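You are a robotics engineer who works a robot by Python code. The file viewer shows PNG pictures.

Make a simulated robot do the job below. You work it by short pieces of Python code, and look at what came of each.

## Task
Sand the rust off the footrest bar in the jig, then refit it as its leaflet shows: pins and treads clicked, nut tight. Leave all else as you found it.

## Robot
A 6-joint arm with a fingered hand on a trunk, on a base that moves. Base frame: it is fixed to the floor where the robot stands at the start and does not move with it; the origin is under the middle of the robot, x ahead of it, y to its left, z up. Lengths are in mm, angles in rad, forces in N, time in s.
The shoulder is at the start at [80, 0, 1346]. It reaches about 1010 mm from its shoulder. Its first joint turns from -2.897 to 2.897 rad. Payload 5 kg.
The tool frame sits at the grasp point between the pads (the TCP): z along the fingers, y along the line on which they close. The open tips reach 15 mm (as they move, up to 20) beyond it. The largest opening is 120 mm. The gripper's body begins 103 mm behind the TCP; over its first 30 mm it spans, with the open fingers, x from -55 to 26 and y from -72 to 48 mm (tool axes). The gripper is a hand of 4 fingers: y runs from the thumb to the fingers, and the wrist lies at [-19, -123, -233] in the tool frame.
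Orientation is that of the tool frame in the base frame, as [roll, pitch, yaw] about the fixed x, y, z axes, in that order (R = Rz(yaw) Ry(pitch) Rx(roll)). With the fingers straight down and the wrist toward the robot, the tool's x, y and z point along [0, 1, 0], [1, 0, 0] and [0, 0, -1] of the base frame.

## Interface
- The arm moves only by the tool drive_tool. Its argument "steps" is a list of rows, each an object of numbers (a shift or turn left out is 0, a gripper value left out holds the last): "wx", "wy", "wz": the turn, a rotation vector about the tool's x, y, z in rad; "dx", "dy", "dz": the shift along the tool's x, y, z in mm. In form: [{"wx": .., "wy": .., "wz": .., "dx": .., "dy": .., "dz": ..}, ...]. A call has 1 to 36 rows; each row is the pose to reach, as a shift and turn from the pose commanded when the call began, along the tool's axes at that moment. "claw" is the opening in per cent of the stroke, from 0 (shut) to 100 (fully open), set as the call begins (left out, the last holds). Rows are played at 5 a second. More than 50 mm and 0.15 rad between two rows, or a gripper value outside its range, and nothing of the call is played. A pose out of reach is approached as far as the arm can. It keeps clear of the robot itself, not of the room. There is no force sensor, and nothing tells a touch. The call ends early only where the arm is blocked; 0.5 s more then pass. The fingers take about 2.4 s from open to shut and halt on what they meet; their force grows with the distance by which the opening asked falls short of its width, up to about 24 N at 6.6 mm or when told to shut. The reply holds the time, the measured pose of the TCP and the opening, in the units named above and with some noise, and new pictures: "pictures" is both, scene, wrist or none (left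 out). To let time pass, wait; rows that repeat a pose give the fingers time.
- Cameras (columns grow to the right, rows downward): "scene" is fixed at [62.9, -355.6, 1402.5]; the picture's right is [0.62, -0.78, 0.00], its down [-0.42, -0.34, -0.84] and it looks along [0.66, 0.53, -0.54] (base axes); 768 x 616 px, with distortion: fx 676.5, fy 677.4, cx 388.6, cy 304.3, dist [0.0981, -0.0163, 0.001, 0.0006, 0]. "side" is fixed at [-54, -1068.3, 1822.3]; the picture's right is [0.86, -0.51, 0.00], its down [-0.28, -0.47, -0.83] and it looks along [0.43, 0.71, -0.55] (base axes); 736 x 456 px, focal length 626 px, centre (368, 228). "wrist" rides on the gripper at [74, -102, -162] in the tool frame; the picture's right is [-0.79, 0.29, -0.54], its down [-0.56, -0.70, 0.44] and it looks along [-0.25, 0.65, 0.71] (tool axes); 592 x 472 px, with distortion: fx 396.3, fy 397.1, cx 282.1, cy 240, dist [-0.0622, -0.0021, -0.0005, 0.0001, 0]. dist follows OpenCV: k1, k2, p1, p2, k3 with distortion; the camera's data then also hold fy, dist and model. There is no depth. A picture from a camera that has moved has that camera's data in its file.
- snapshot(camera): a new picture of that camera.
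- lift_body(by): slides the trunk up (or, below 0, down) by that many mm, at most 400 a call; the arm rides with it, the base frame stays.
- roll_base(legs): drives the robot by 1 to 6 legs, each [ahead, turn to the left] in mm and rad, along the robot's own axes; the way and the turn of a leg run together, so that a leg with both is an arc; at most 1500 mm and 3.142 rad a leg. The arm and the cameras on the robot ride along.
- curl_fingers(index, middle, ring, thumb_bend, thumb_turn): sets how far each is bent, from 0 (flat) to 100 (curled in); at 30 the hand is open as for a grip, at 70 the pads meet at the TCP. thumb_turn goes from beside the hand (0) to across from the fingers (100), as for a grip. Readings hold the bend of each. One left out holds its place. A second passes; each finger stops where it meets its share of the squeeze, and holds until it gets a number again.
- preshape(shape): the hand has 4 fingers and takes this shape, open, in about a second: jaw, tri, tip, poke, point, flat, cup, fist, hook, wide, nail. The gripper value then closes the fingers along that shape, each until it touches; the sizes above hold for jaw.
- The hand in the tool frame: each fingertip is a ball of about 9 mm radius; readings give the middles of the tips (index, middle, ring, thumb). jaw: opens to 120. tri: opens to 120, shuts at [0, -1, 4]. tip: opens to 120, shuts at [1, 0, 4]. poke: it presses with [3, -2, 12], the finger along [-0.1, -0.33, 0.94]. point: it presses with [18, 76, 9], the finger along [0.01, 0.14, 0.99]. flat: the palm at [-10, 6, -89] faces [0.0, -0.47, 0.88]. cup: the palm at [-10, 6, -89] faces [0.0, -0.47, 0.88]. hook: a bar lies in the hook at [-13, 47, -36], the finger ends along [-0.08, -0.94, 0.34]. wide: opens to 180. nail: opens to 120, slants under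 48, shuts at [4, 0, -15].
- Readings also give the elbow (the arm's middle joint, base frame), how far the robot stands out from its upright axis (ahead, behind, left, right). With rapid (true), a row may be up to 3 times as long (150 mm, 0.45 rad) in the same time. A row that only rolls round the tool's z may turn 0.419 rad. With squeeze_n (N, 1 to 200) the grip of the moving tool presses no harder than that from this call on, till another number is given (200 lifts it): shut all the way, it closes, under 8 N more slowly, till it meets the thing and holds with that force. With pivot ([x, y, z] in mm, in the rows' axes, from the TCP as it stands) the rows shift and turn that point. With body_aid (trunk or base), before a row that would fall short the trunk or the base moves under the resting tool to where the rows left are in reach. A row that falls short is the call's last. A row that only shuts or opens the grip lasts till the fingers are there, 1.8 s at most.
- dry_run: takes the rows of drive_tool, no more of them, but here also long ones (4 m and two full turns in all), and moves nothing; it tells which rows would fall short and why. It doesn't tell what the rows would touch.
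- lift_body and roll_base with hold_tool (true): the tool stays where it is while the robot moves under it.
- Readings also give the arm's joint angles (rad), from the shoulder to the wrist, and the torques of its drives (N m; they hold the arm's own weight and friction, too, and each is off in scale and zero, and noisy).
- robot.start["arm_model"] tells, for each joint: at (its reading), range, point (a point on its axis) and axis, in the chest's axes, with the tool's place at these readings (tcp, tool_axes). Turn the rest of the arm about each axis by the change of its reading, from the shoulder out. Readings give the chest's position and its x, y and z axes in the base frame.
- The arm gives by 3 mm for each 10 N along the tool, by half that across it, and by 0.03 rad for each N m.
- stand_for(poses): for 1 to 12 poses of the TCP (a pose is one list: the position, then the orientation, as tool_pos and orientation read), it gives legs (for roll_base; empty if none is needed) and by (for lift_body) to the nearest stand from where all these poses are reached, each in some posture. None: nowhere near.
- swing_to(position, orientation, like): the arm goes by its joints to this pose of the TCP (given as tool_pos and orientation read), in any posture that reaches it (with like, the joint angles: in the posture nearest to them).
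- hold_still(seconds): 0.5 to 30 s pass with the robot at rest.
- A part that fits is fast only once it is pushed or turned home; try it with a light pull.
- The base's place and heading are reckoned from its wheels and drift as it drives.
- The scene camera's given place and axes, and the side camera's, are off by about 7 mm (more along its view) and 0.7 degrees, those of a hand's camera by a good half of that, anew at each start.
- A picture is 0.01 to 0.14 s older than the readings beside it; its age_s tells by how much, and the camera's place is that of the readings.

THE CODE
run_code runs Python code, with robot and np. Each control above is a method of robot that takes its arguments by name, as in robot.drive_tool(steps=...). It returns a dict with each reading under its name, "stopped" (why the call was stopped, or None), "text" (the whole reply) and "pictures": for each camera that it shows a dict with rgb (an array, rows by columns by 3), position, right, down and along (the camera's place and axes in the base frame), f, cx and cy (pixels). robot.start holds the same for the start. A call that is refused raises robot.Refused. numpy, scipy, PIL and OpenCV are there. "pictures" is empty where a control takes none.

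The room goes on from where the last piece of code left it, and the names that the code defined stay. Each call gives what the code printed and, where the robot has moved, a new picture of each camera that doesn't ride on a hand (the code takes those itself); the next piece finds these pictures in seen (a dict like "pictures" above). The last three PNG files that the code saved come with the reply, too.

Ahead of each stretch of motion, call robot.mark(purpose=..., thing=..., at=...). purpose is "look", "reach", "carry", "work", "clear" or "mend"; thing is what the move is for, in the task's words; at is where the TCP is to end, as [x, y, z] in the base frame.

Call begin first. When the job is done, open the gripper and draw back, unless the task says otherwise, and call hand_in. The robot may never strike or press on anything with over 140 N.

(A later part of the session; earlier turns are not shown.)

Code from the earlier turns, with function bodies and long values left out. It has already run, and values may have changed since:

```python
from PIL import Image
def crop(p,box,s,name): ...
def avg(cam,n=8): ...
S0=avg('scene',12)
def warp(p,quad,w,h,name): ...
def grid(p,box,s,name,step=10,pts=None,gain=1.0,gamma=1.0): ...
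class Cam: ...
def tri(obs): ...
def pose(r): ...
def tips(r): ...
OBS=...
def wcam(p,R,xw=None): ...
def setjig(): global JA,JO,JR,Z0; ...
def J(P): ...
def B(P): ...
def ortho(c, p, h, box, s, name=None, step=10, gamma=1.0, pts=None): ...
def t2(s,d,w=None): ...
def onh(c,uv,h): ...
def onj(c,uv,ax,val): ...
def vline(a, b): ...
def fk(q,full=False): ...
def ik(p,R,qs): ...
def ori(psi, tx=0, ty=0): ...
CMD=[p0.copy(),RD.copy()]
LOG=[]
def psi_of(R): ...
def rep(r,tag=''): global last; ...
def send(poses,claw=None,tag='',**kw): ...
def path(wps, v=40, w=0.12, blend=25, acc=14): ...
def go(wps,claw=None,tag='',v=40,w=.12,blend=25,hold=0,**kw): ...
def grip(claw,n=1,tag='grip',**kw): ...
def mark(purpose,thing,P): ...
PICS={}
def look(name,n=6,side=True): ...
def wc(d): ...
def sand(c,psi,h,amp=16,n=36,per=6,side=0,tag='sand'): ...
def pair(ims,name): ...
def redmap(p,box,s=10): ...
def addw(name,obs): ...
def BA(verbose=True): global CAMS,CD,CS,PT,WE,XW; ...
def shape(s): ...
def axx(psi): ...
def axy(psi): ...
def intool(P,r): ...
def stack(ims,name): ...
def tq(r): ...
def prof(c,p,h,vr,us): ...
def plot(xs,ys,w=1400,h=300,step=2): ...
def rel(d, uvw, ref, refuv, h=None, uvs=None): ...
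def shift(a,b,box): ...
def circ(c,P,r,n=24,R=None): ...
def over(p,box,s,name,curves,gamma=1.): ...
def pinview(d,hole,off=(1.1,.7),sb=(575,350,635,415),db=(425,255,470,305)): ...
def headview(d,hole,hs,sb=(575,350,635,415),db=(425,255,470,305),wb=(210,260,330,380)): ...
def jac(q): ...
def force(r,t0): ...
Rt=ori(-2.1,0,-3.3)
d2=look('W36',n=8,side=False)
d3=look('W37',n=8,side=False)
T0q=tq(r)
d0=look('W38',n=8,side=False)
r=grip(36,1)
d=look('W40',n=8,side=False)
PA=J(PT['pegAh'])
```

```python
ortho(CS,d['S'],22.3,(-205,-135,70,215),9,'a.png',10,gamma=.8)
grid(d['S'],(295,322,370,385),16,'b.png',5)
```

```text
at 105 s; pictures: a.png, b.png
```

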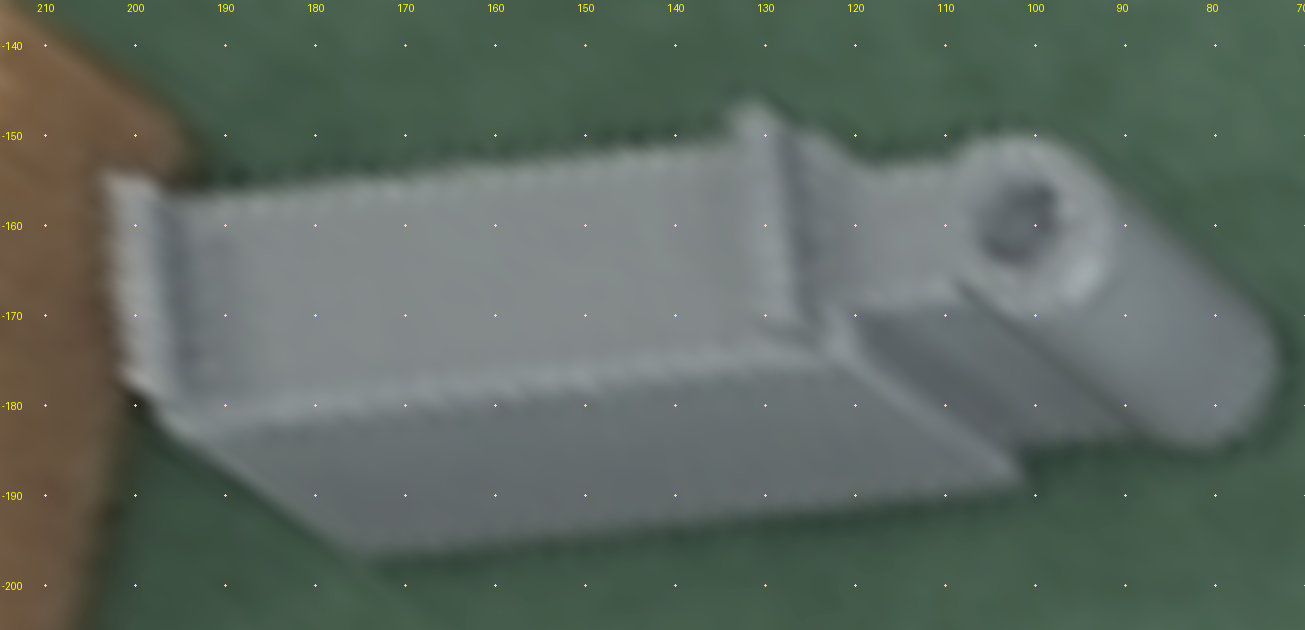

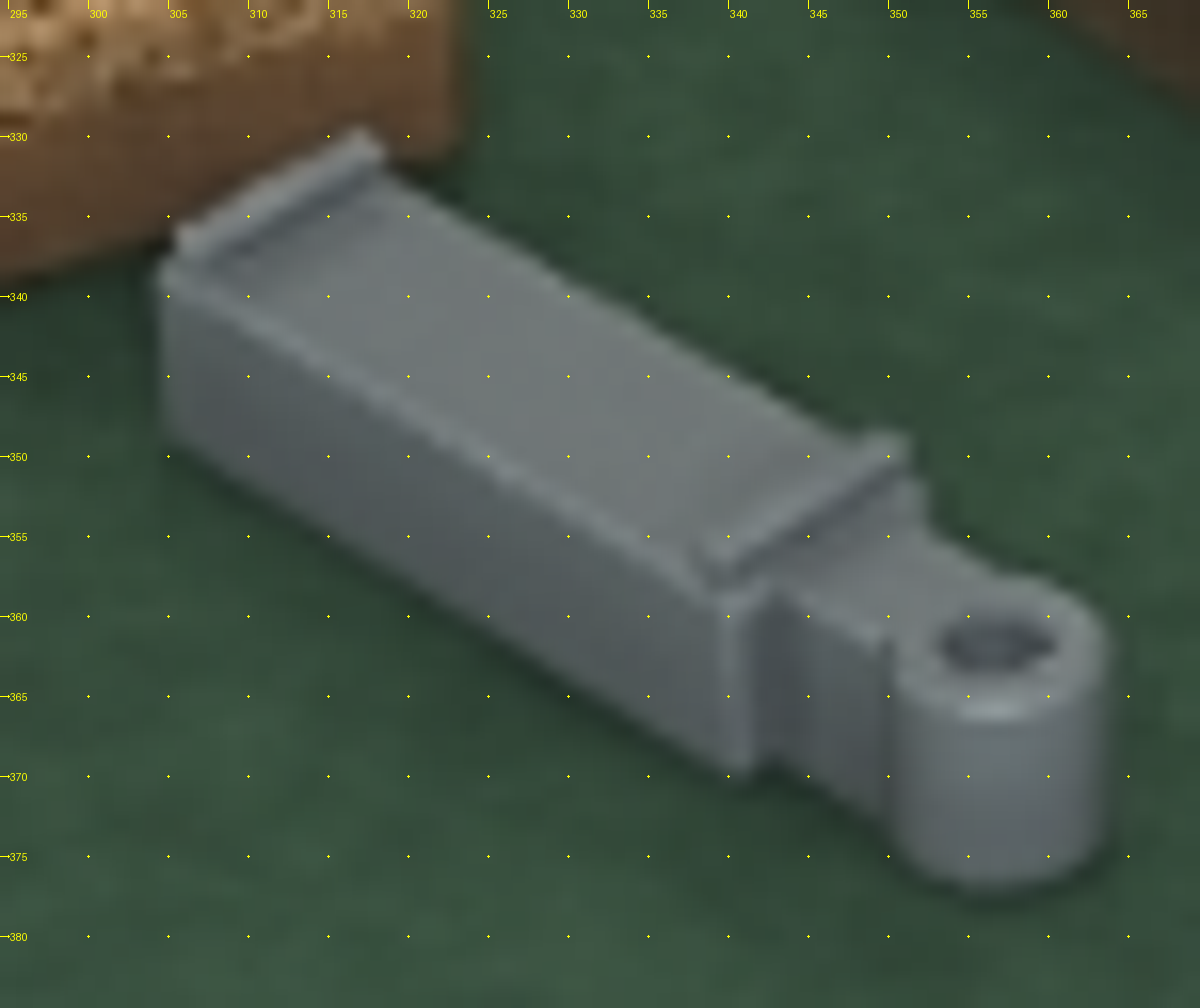

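```python
OBS['pegA2']={'S':(356.8,361.7)}
PA=np.array([-159.5,102.0]); PSA=6.0; g=PA+55*axx(PSA); print(g)
mark('reach','left peg',(g[0],g[1],22.5))
r=go([((-0.6,-242.7,108),ori(0),20),((-130,-140,115),ori(2)),((g[0]+1.2,g[1]+.5,95),ori(PSA)),((g[0]+1.2,g[1]+.5,55),ori(PSA),18)],blend=25,tag='over pegA',v=45)
d=look('W41',side=False); Image.fromarray(d['W']['rgb']).resize((1184,944),Image.LANCZOS).save('a.png')
ortho(wc(d),d['W'],22.3,(-205,-135,70,215),9,'b.png',10,gamma=.8)
```

```text
[-165.25  156.7 ]
over pegA t 108.8 J [-165.25  155.81   55.21] psi 6.0 err [-1.2  -1.39  0.21] rot(mrad) [-0.6 -1.  -0.3] w 44.4 stop None
at 109 s; pictures: scene, side, a.png, b.png
```

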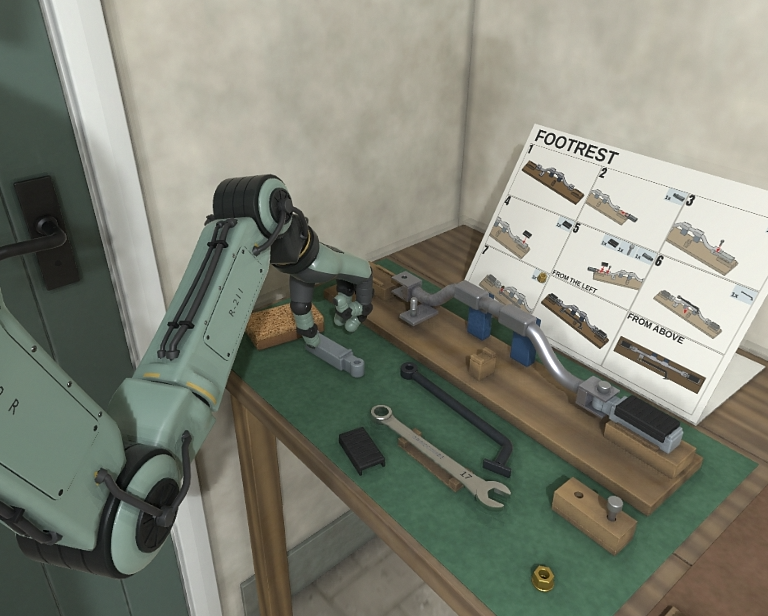

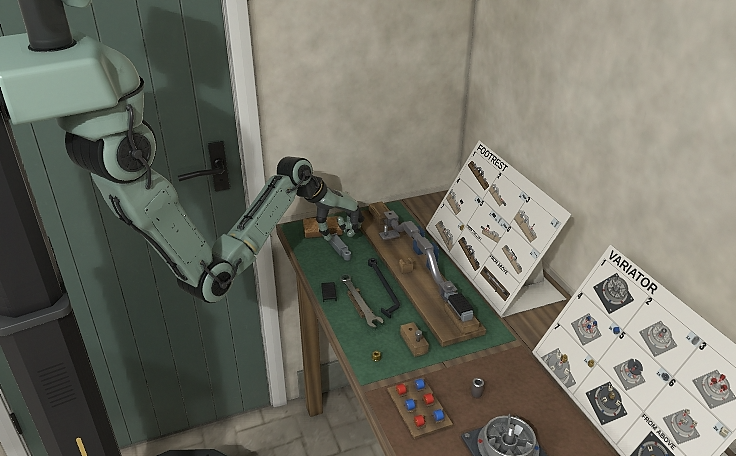

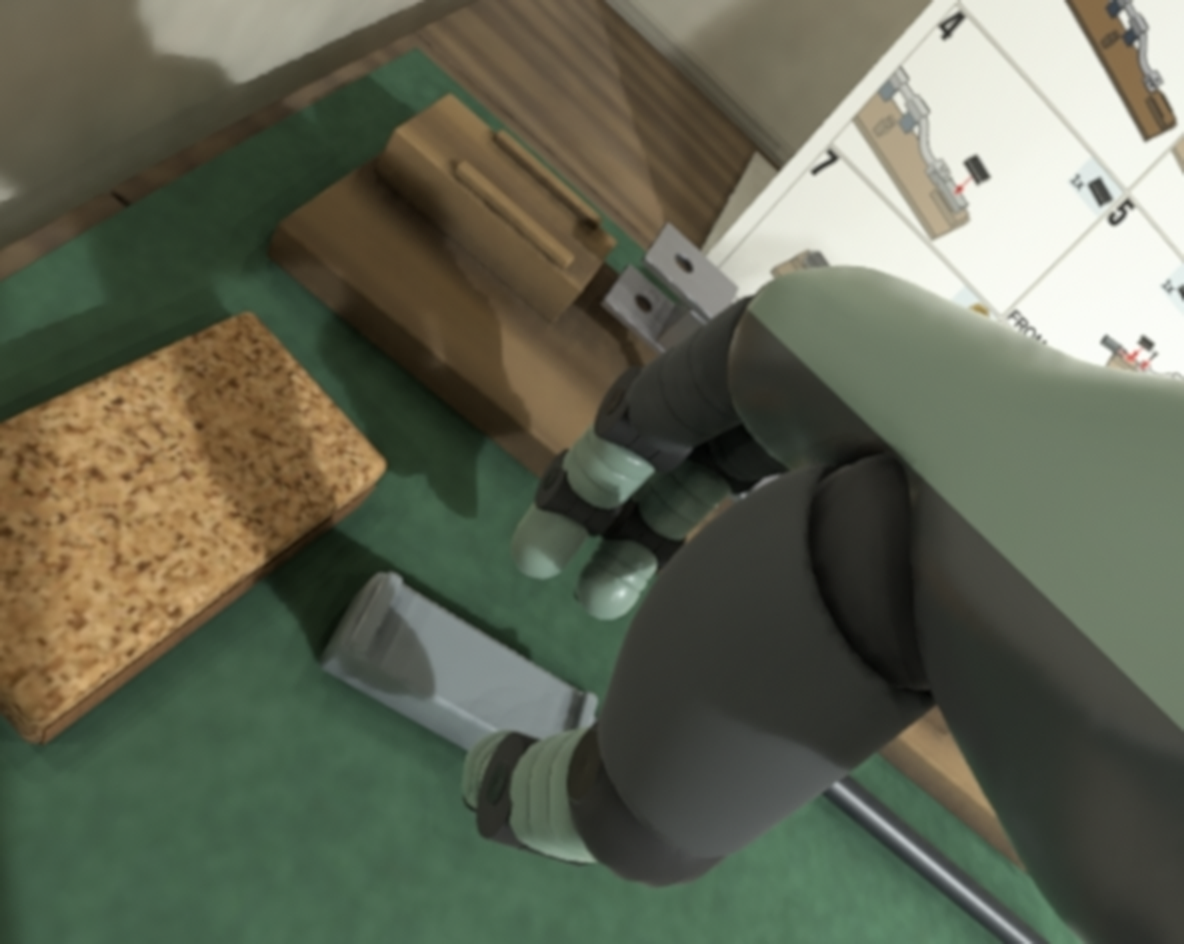

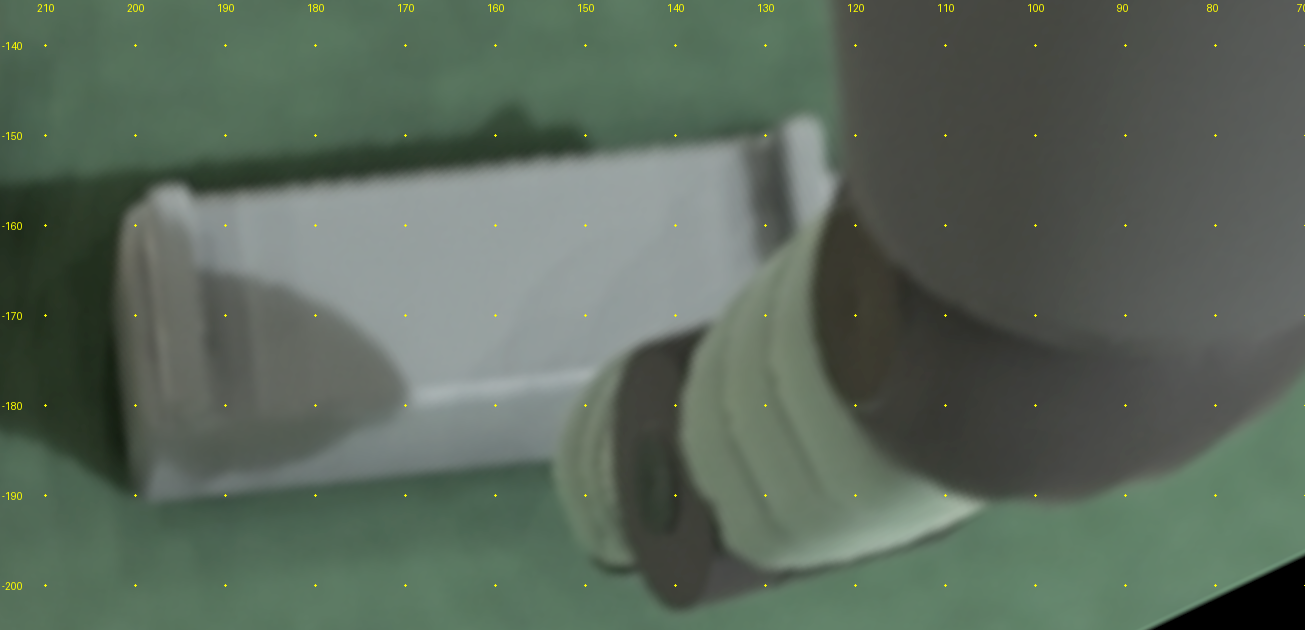

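```python
addw('W41',{'holeL':(341.8,131.7),'matBL':(209,23.3),'jigFL':(140.5,111),'bLFL':(196.5,65)})
print(vline((CS,(466,120)),(CAMS['W3'],(548,130))),vline((CS,(466,120)),(CAMS['W7'],(546,124))),vline((CAMS['W3'],(548,130)),(CD,(462.5,150))))
r=go([((g[0]+1.4,g[1]+1,22.5),ori(PSA),12)],tag='at pegA')
r=grip(0,1,squeeze_n=15)
d=look('W42',side=False)
grid(d['W'],(150,240,340,400),7,'a.png',10,gamma=.8)
grid(d['S'],(285,305,375,390),12,'b.png',5)
```

```text
[352.   385.71] [375.11 406.29] [346.   382.48]
at pegA t 110.0 J [-164.07  156.62   22.21] psi 6.0 err [-0.22 -1.08 -0.29] rot(mrad) [-0.6 -1.  -0.3] w 44.4 stop None
grip t 111.5 J [-163.71  156.88   22.51] psi 6.0 err [ 0.14 -0.81  0.01] rot(mrad) [-0.6  1.  -0.3] w 21.8 stop None
 tips [[11.3, 18.1, 4.9], [-10.3, 18.1, 5.0], [-33.2, -8.1, -67.7], [0.5, -23.4, 2.6]] bend [64.0, 64.0, 96.0, 62.0, 100.0]
at 111 s; pictures: scene, side, a.png, b.png
```

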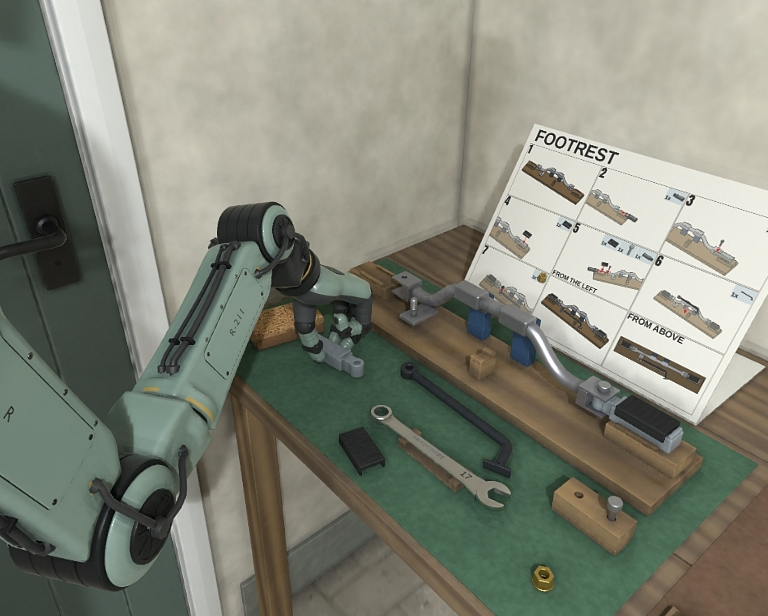

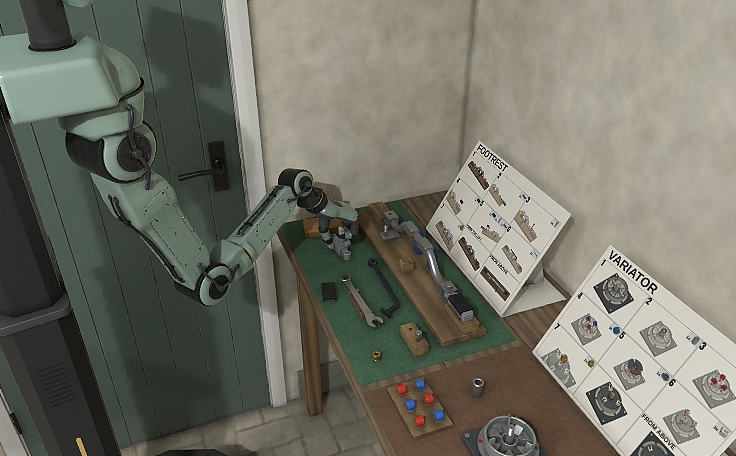

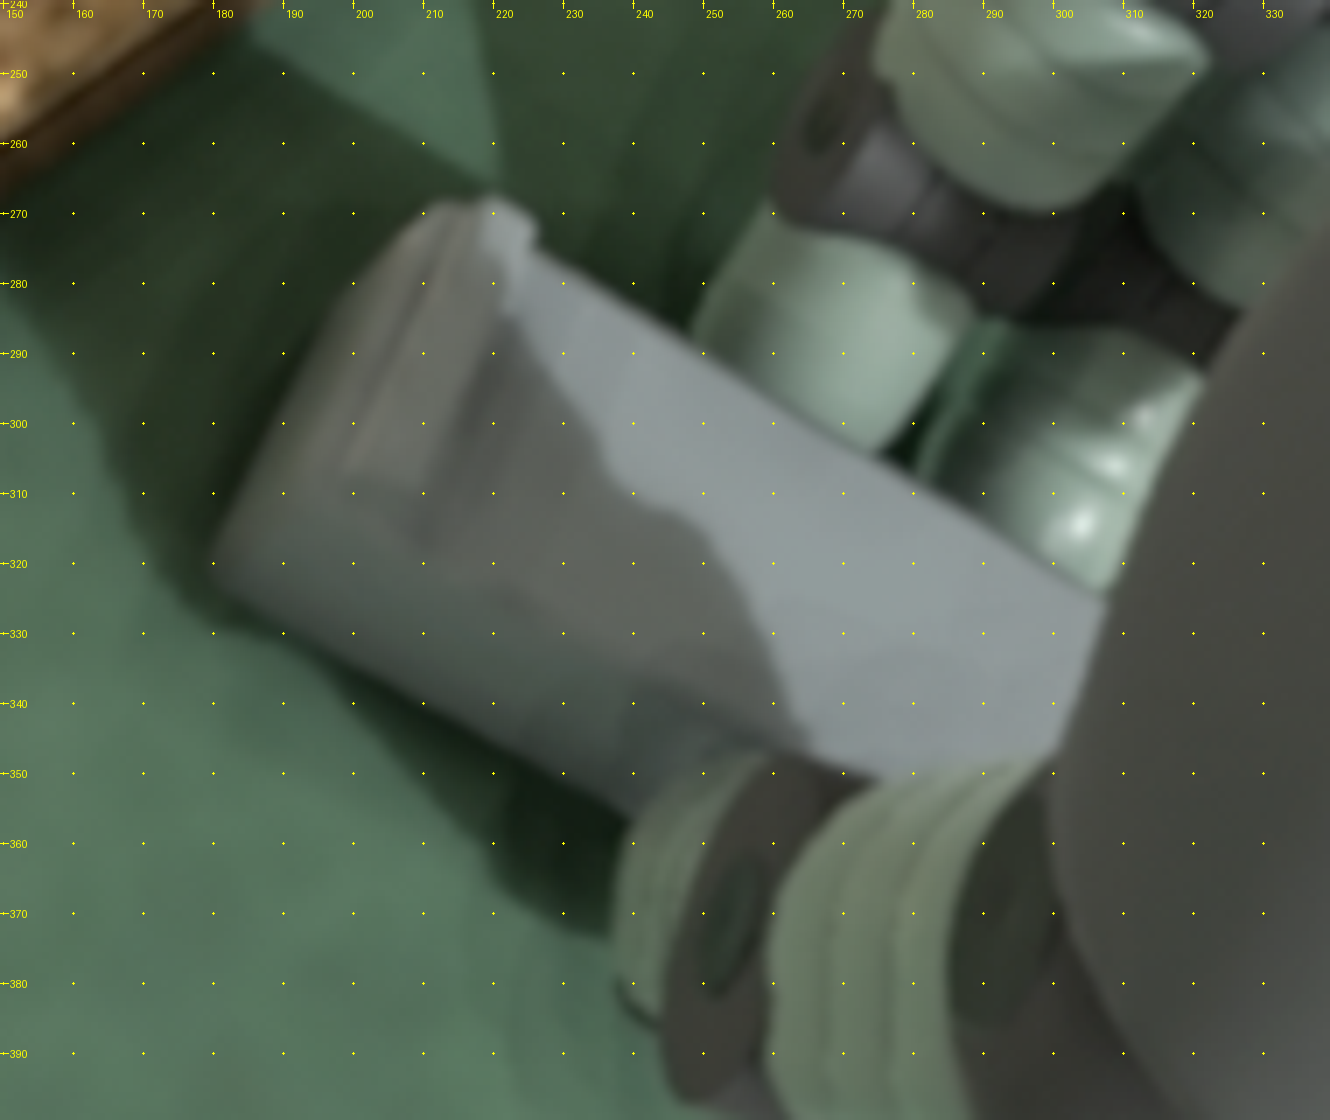

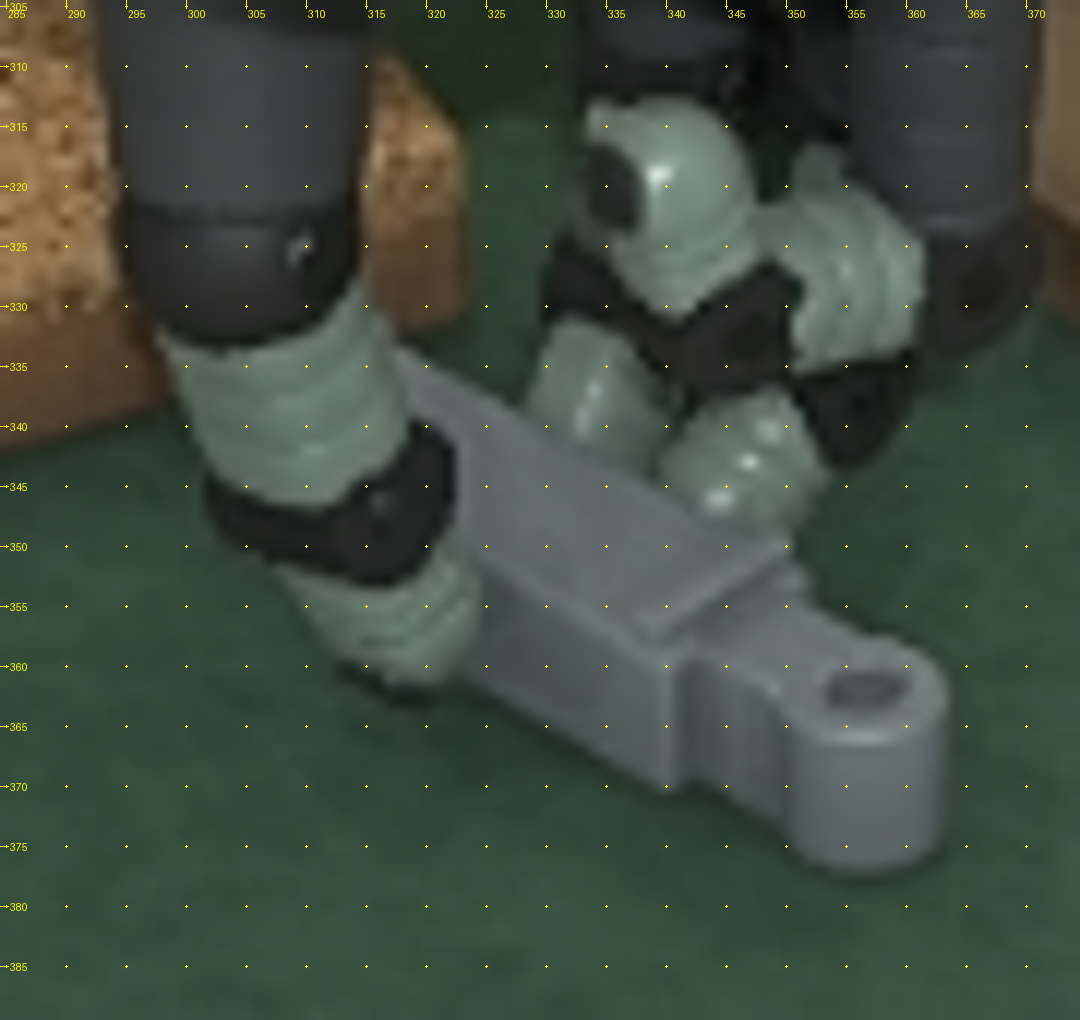

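```python
import inspect
print(J(CMD[0]) if abs(CMD[0][2])>500 else CMD[0]); print(CMD[1])
print({k:np.round(J(v),1).tolist() for k,v in PT.items()})
print(list(PICS.keys()))
```

```text
[-163.85  157.7    22.5 ]
[[ 0.06  1.   -0.  ]
 [ 1.   -0.06  0.  ]
 [-0.    0.   -1.  ]]
{'holeR': [-0.6, -184.6, 66.8], 'holeRlow': [-0.7, -184.6, 42.3], 'holeL': [0.5, 178.7, 66.8], 'pegAh': [-165.8, 101.9, 22.4], 'pegBh': [-246.7, 182.3, 22.5], 'pegBc': [-230.9, 88.0, 0.3], 'eye': [-104.1, 52.9, 13.5], 'ring': [-196.3, 1.7, 21.6], 'nut': [-229.3, -276.9, 13.6], 'pin1': [-130.7, -247.0, 53.1], 'pin2': [-130.3, -286.7, 53.0], 'jigFR': [-74.1, -301.2, 17.9], 'jigFRb': [-73.9, -301.2, 0.8], 'jigBR': [38.3, -302.2, 18.0], 'jigFL': [-73.0, 295.5, 18.0], 'bRFR': [-21.6, -297.2, 40.8], 'bRBR': [20.5, -297.5, 40.8], 'bRFL': [-22.4, -208.1, 41.3], 'bLFL': [-19.8, 291.0, 40.8], 'leafTL': [258.1, 155.4, 264.0], 'leafBR': [106.8, -262.8, 0.3], 'matBL': [100.7, 336.0, 0.2], 'stud': [-42.5, 111.9, 75.4], 'seam': [-96.3, -342.4, 0.2], 'tr1': [-278.1, -48.5, 0.4], 'tr2': [-275.1, -181.0, 0.3], 'pinblk': [-146.3, -305.8, 0.4], 'jaw1': [-202.3, -198.3, 19.6], 'matFL': [-288.5, 337.7, 0.1], 'plate': [-55.4, 96.2, 45.8], 'studb': [-39.9, 114.3, 46.2], 'cradb': [-56.7, -36.6, 18.4], 'leafBL': [98.8, 141.2, 15.6], 'bLFR': [-20.3, 202.3, 40.9], 'cR1': [15.0, -159.9, 66.6], 'cR2': [14.5, -198.8, 66.9], 'cR3': [-16.0, -198.6, 66.7], 'cR4': [-15.7, -160.1, 66.5], 'pegB11': [-1.6, -215.5, 72.9], 'lf1': [134.4, -247.7, 54.6], 'lf2': [123.0, -247.6, 33.8], 'pegB12': [-0.5, -208.8, 65.4], 'pegB13': [-1.0, -209.4, 65.0]}
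['W1', 'W2', 'W3', 'W4', 'W5', 'W6', 'W7', 'W8', 'W9', 'W10', 'W11', 'W12', 'W13', 'W14', 'W15', 'W16', 'W17', 'W18', 'W19', 'W20', 'W21', 'W22', 'W23', 'W24', 'W25', 'W26', 'W27', 'W28', 'W29', 'W30', 'W31', 'W32', 'W33', 'W34', 'W35', 'W36', 'W37', 'W38', 'W39', 'W40', 'W41', 'W42']
at 111 s; pictures: none, as the robot has not moved
```

```python
d=PICS['W42']
Image.fromarray(d['W']['rgb'].astype(np.uint8)).resize((1184,944),Image.BICUBIC).save('a.png')
Image.fromarray(d['S']['rgb'].astype(np.uint8)).resize((1229,986),Image.BICUBIC).save('b.png')
Image.fromarray(d['D']['rgb'].astype(np.uint8)).resize((1325,821),Image.BICUBIC).save('c.png')
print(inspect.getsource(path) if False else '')
for i,l in enumerate(LOG[-60:]):
    try:
        print(l[0] if isinstance(l,tuple) else l.get('tag'), )
    except Exception as e: print(type(l)); break
print(last['text'])
```

```text
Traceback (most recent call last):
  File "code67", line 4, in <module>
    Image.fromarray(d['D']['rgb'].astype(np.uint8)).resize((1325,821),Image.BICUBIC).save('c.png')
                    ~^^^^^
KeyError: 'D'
at 111 s; pictures: a.png, b.png
```

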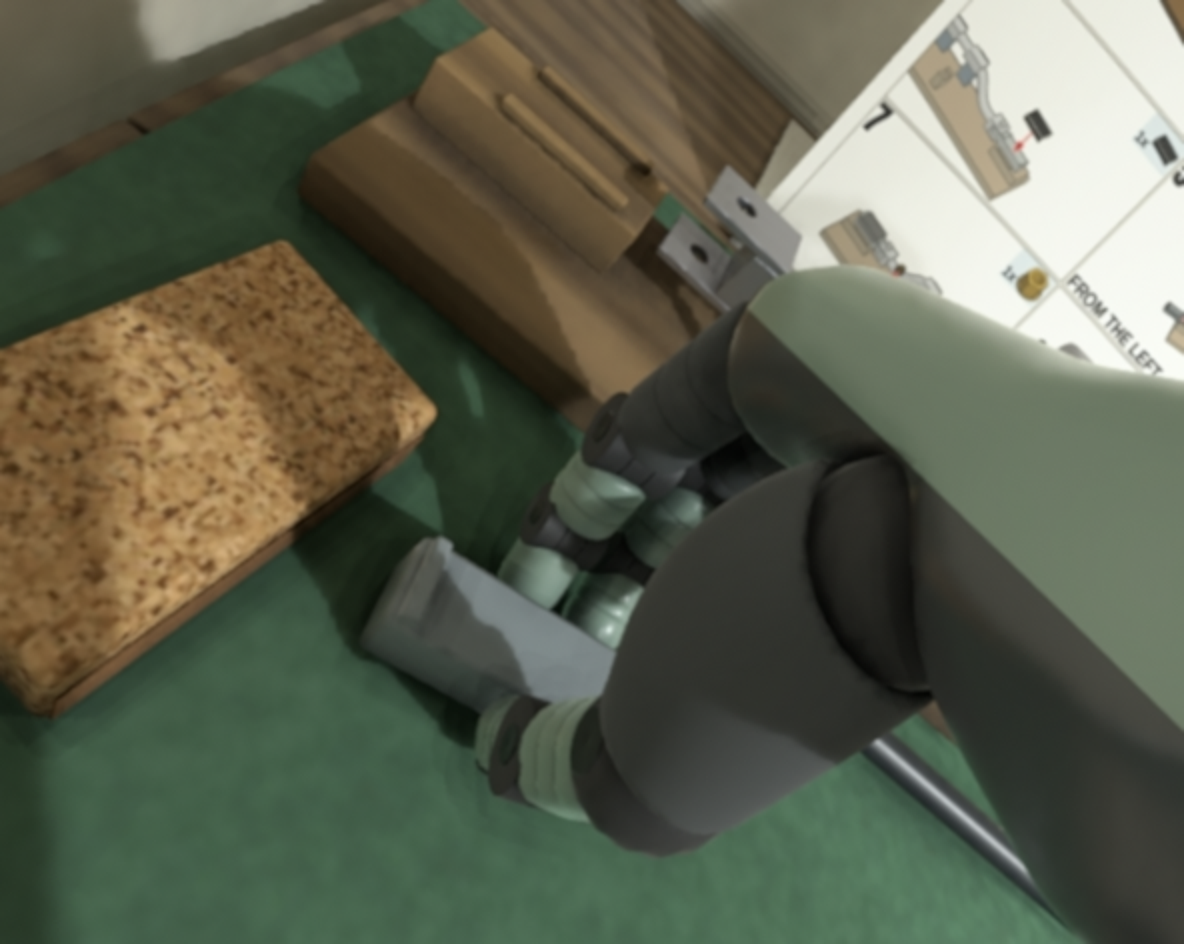

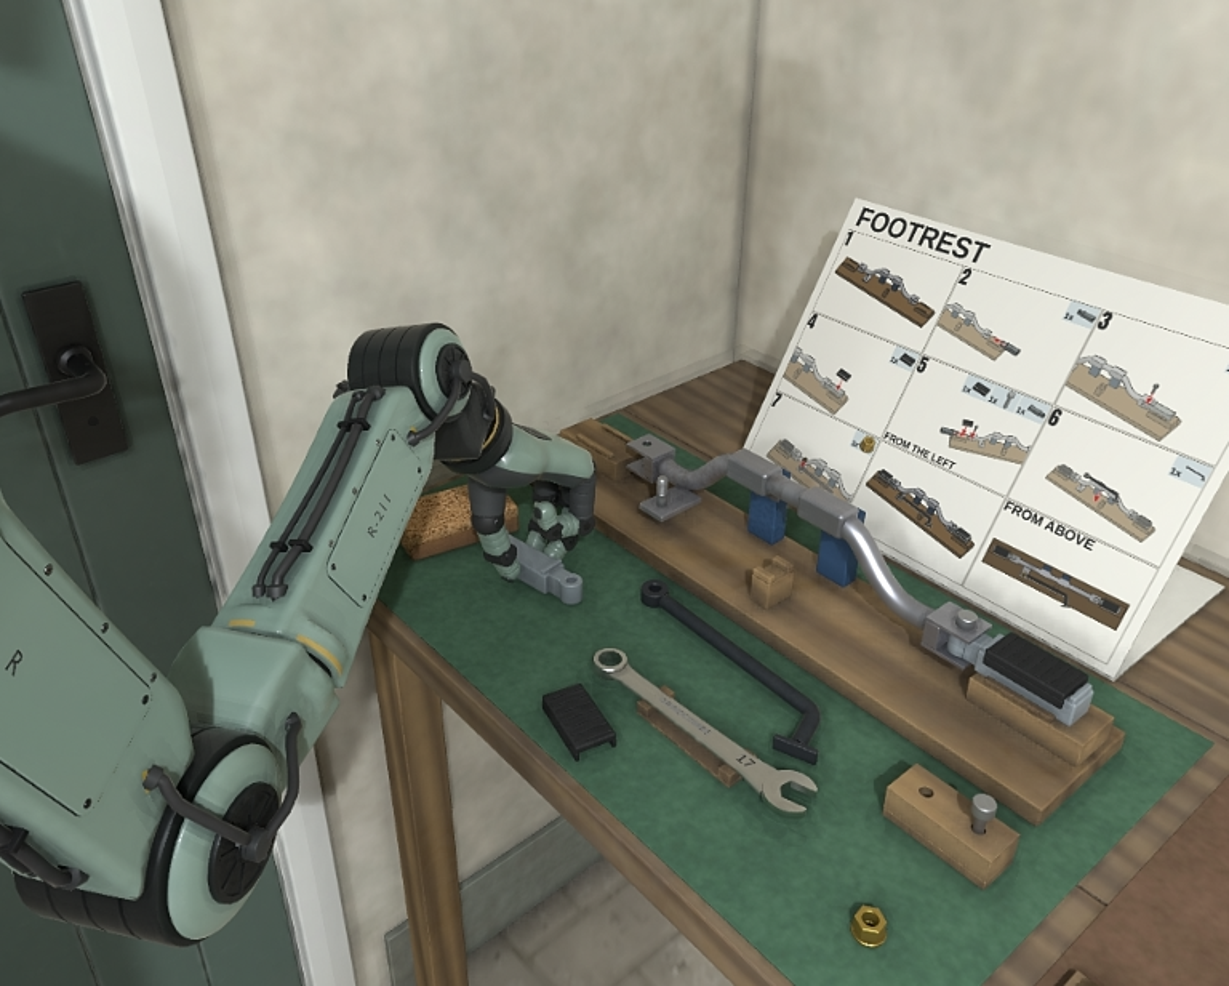

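```python
mark('carry','left peg',[1.5,234,63])
r=go([([-163.85,157.7,60],ori(6),20),([-80,262,88],ori(1)),([1.5,264,88],ori(-.3)),([1.5,264,73],ori(-.3),15)],tag='pegL carry')
d=look('W43')
Image.fromarray(d['W']['rgb'].astype(np.uint8)).resize((1184,944),Image.BICUBIC).save('a.png')
grid(d['S'],(340,225,460,325),9,'b.png',10)
grid(d['D'],(340,170,430,250),12,'c.png',10)
```

```text
pegL carry t 113.9 J [  2.09 263.07  74.31] psi -0.3 err [ 0.59 -0.93  1.31] rot(mrad) [ 0.6 -1.  -0.3] w 20.0 stop None
at 114 s; pictures: scene, side, a.png, b.png, c.png
```

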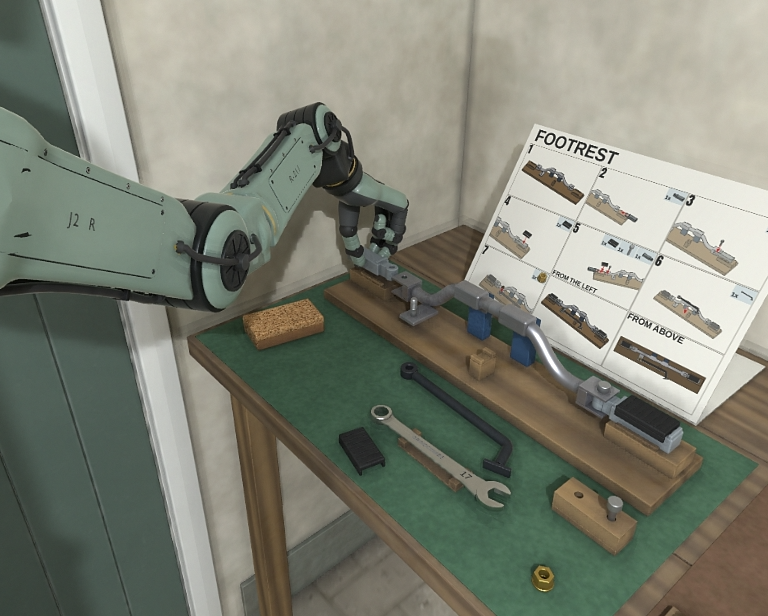

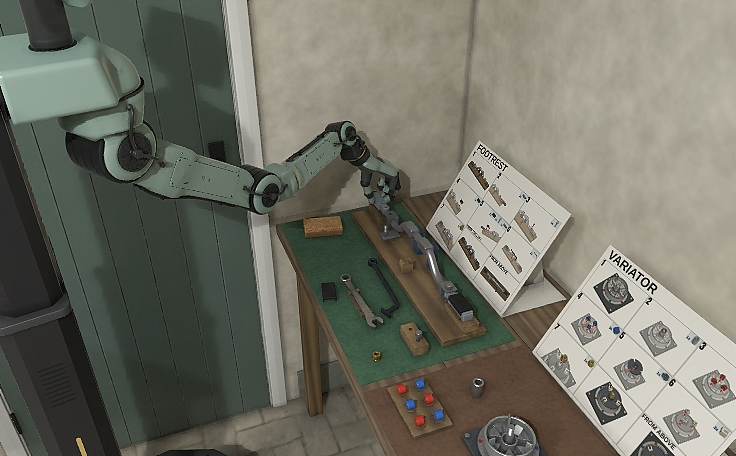

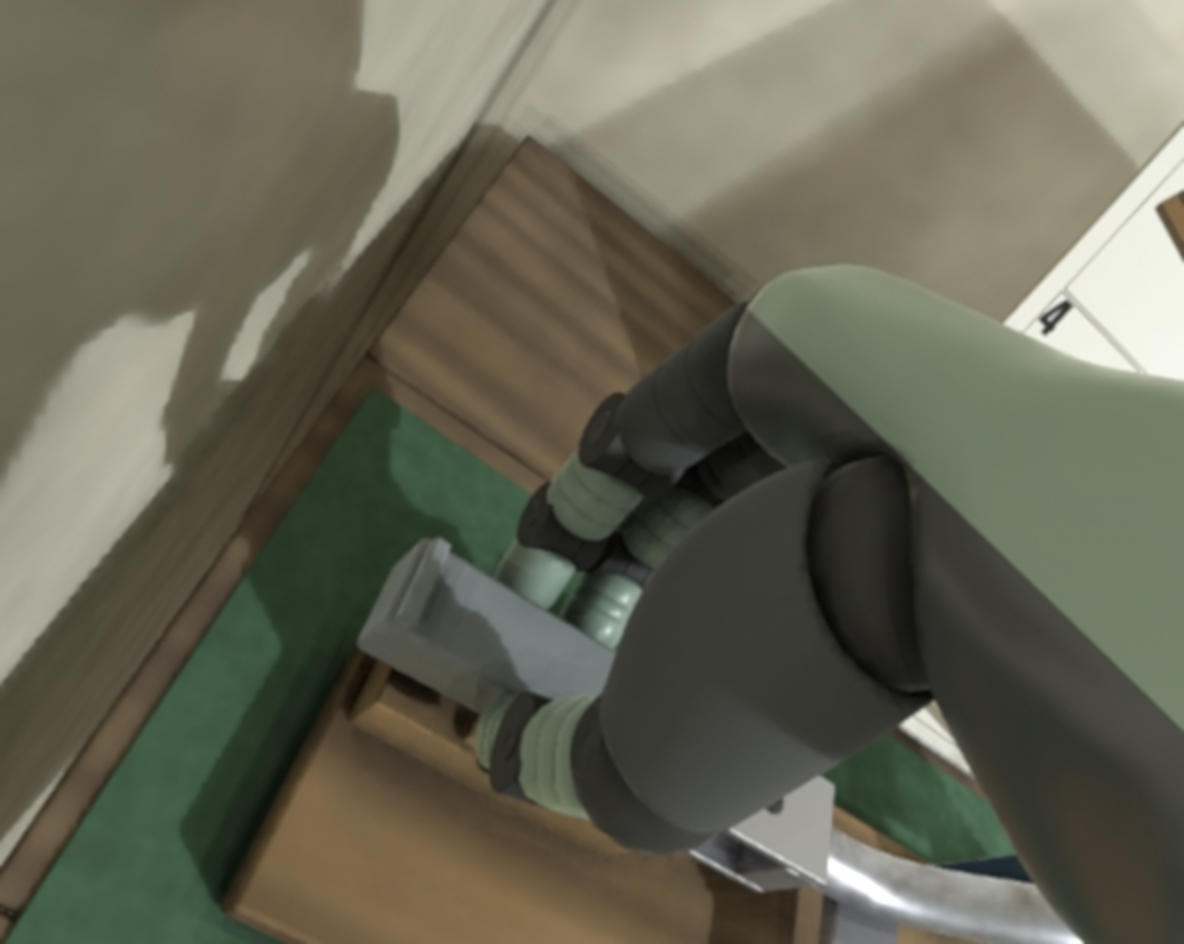

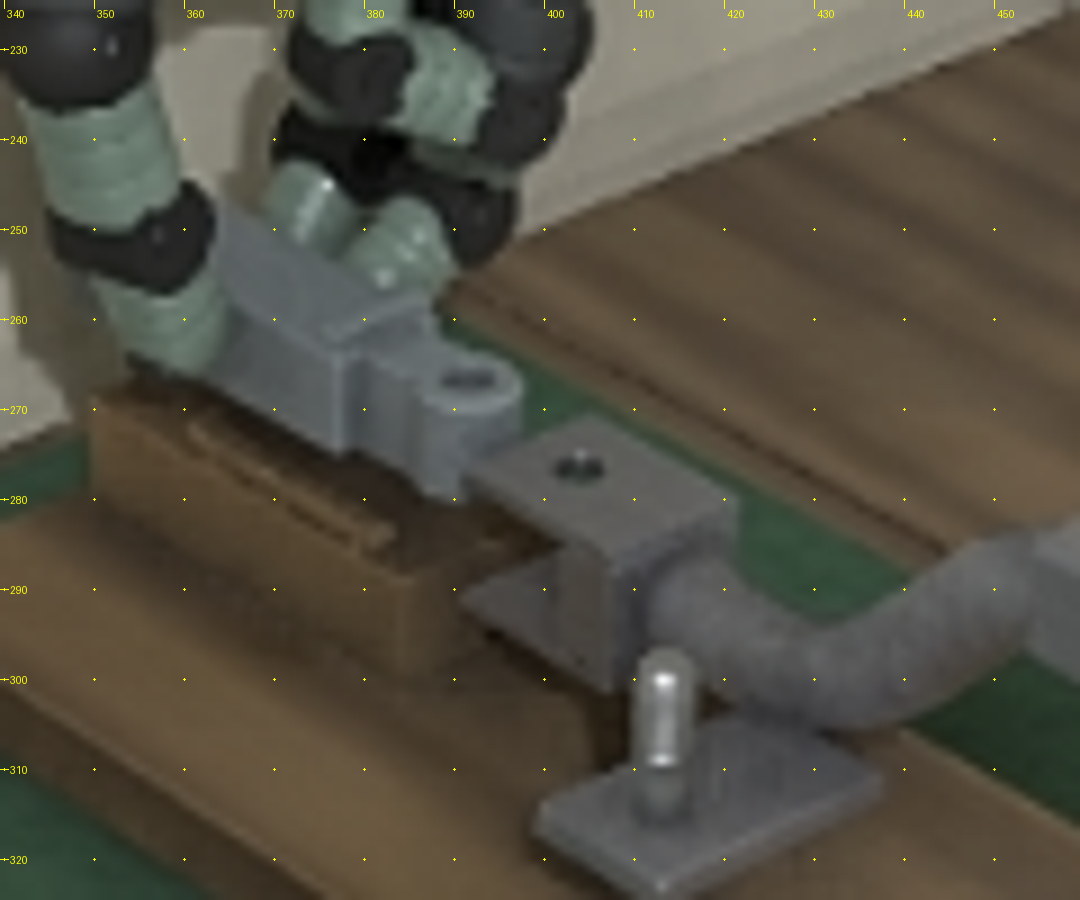

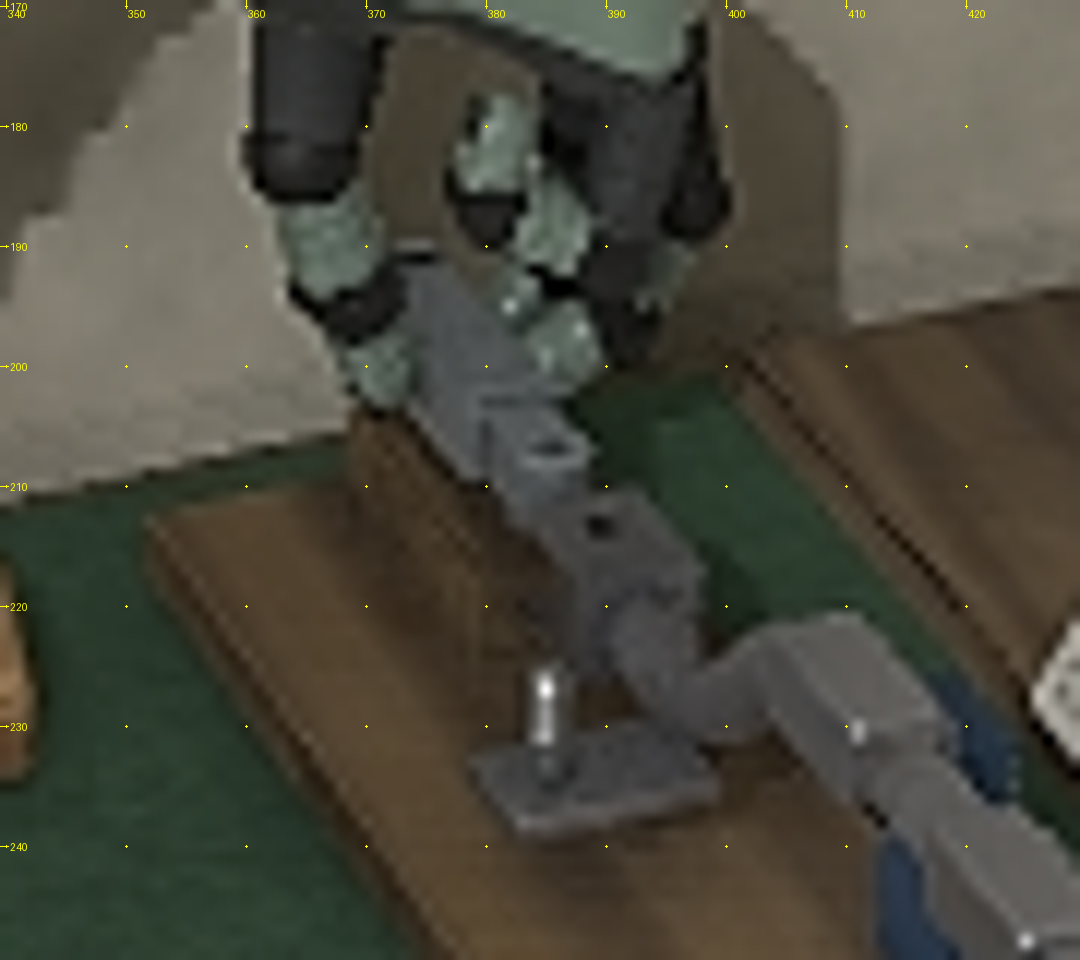

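```python
def cen(p,uv,rx,ry,bg=None):
    a=p['rgb'].astype(float).mean(-1); x,y=uv
    for it in range(3):
        X,Y=np.meshgrid(np.arange(int(x-rx-2),int(x+rx+3)),np.arange(int(y-ry-2),int(y+ry+3)))
        m=((X-x)/rx)**2+((Y-y)/ry)**2<=1; v=a[Y,X]
        b=np.percentile(v[m],85) if bg is None else bg
        w=np.clip(b-v,0,None)*m; x=(w*X).sum()/w.sum(); y=(w*Y).sum()/w.sum()
    return np.array([x,y])
d=PICS['W43']
ps=cen(d['S'],(391.5,266.8),4.3,2.4); pd_=cen(d['D'],(385.3,206.7),2.3,1.5)
hs=cen(d['S'],(403.9,276.5),4.3,2.6); hd=cen(d['D'],(389.3,213.2),2.3,1.8)
print(ps,pd_,hs,hd, CS.proj(PT['holeL']),CD.proj(PT['holeL']))
P1=J(tri([(CS,ps),(CD,pd_)])); H1=J(tri([(CS,hs),(CD,hd)])); print(P1,H1,P1-H1)
for h in (70,71,72,73,74): print(h,onh(CS,ps,h),onh(CD,pd_,h))
print(onh(CS,hs,66.5),onh(CD,hd,66.5))
c=wc(d)
grid(d['W'],(320,350,460,460),9,'a.png',10,pts=[c.proj(PT['holeL'])],gamma=.8)
grid(d['W'],(160,250,320,400),8,'b.png',10,gamma=.7)
print(c.proj(PT['holeL']))
```

```text
[391.5  266.79] [385.48 206.74] [403.73 276.82] [389.67 213.45] [403.81 276.75] [389.61 213.24]
[ -0.55 207.01  72.94] [  0.88 179.3   65.93] [-1.43 27.72  7.02]
70 [  3.14 211.13  70.  ] [  1.28 211.17  70.  ]
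71 [  1.95 209.81  71.  ] [  0.62 209.67  71.  ]
72 [  0.75 208.49  72.  ] [ -0.03 208.17  72.  ]
73 [ -0.44 207.18  73.  ] [ -0.69 206.67  73.  ]
74 [ -1.64 205.86  74.  ] [ -1.35 205.17  74.  ]
[  0.52 178.99  66.5 ] [  0.31 178.    66.5 ]
[385.38 401.01]
at 114 s; pictures: a.png, b.png
```

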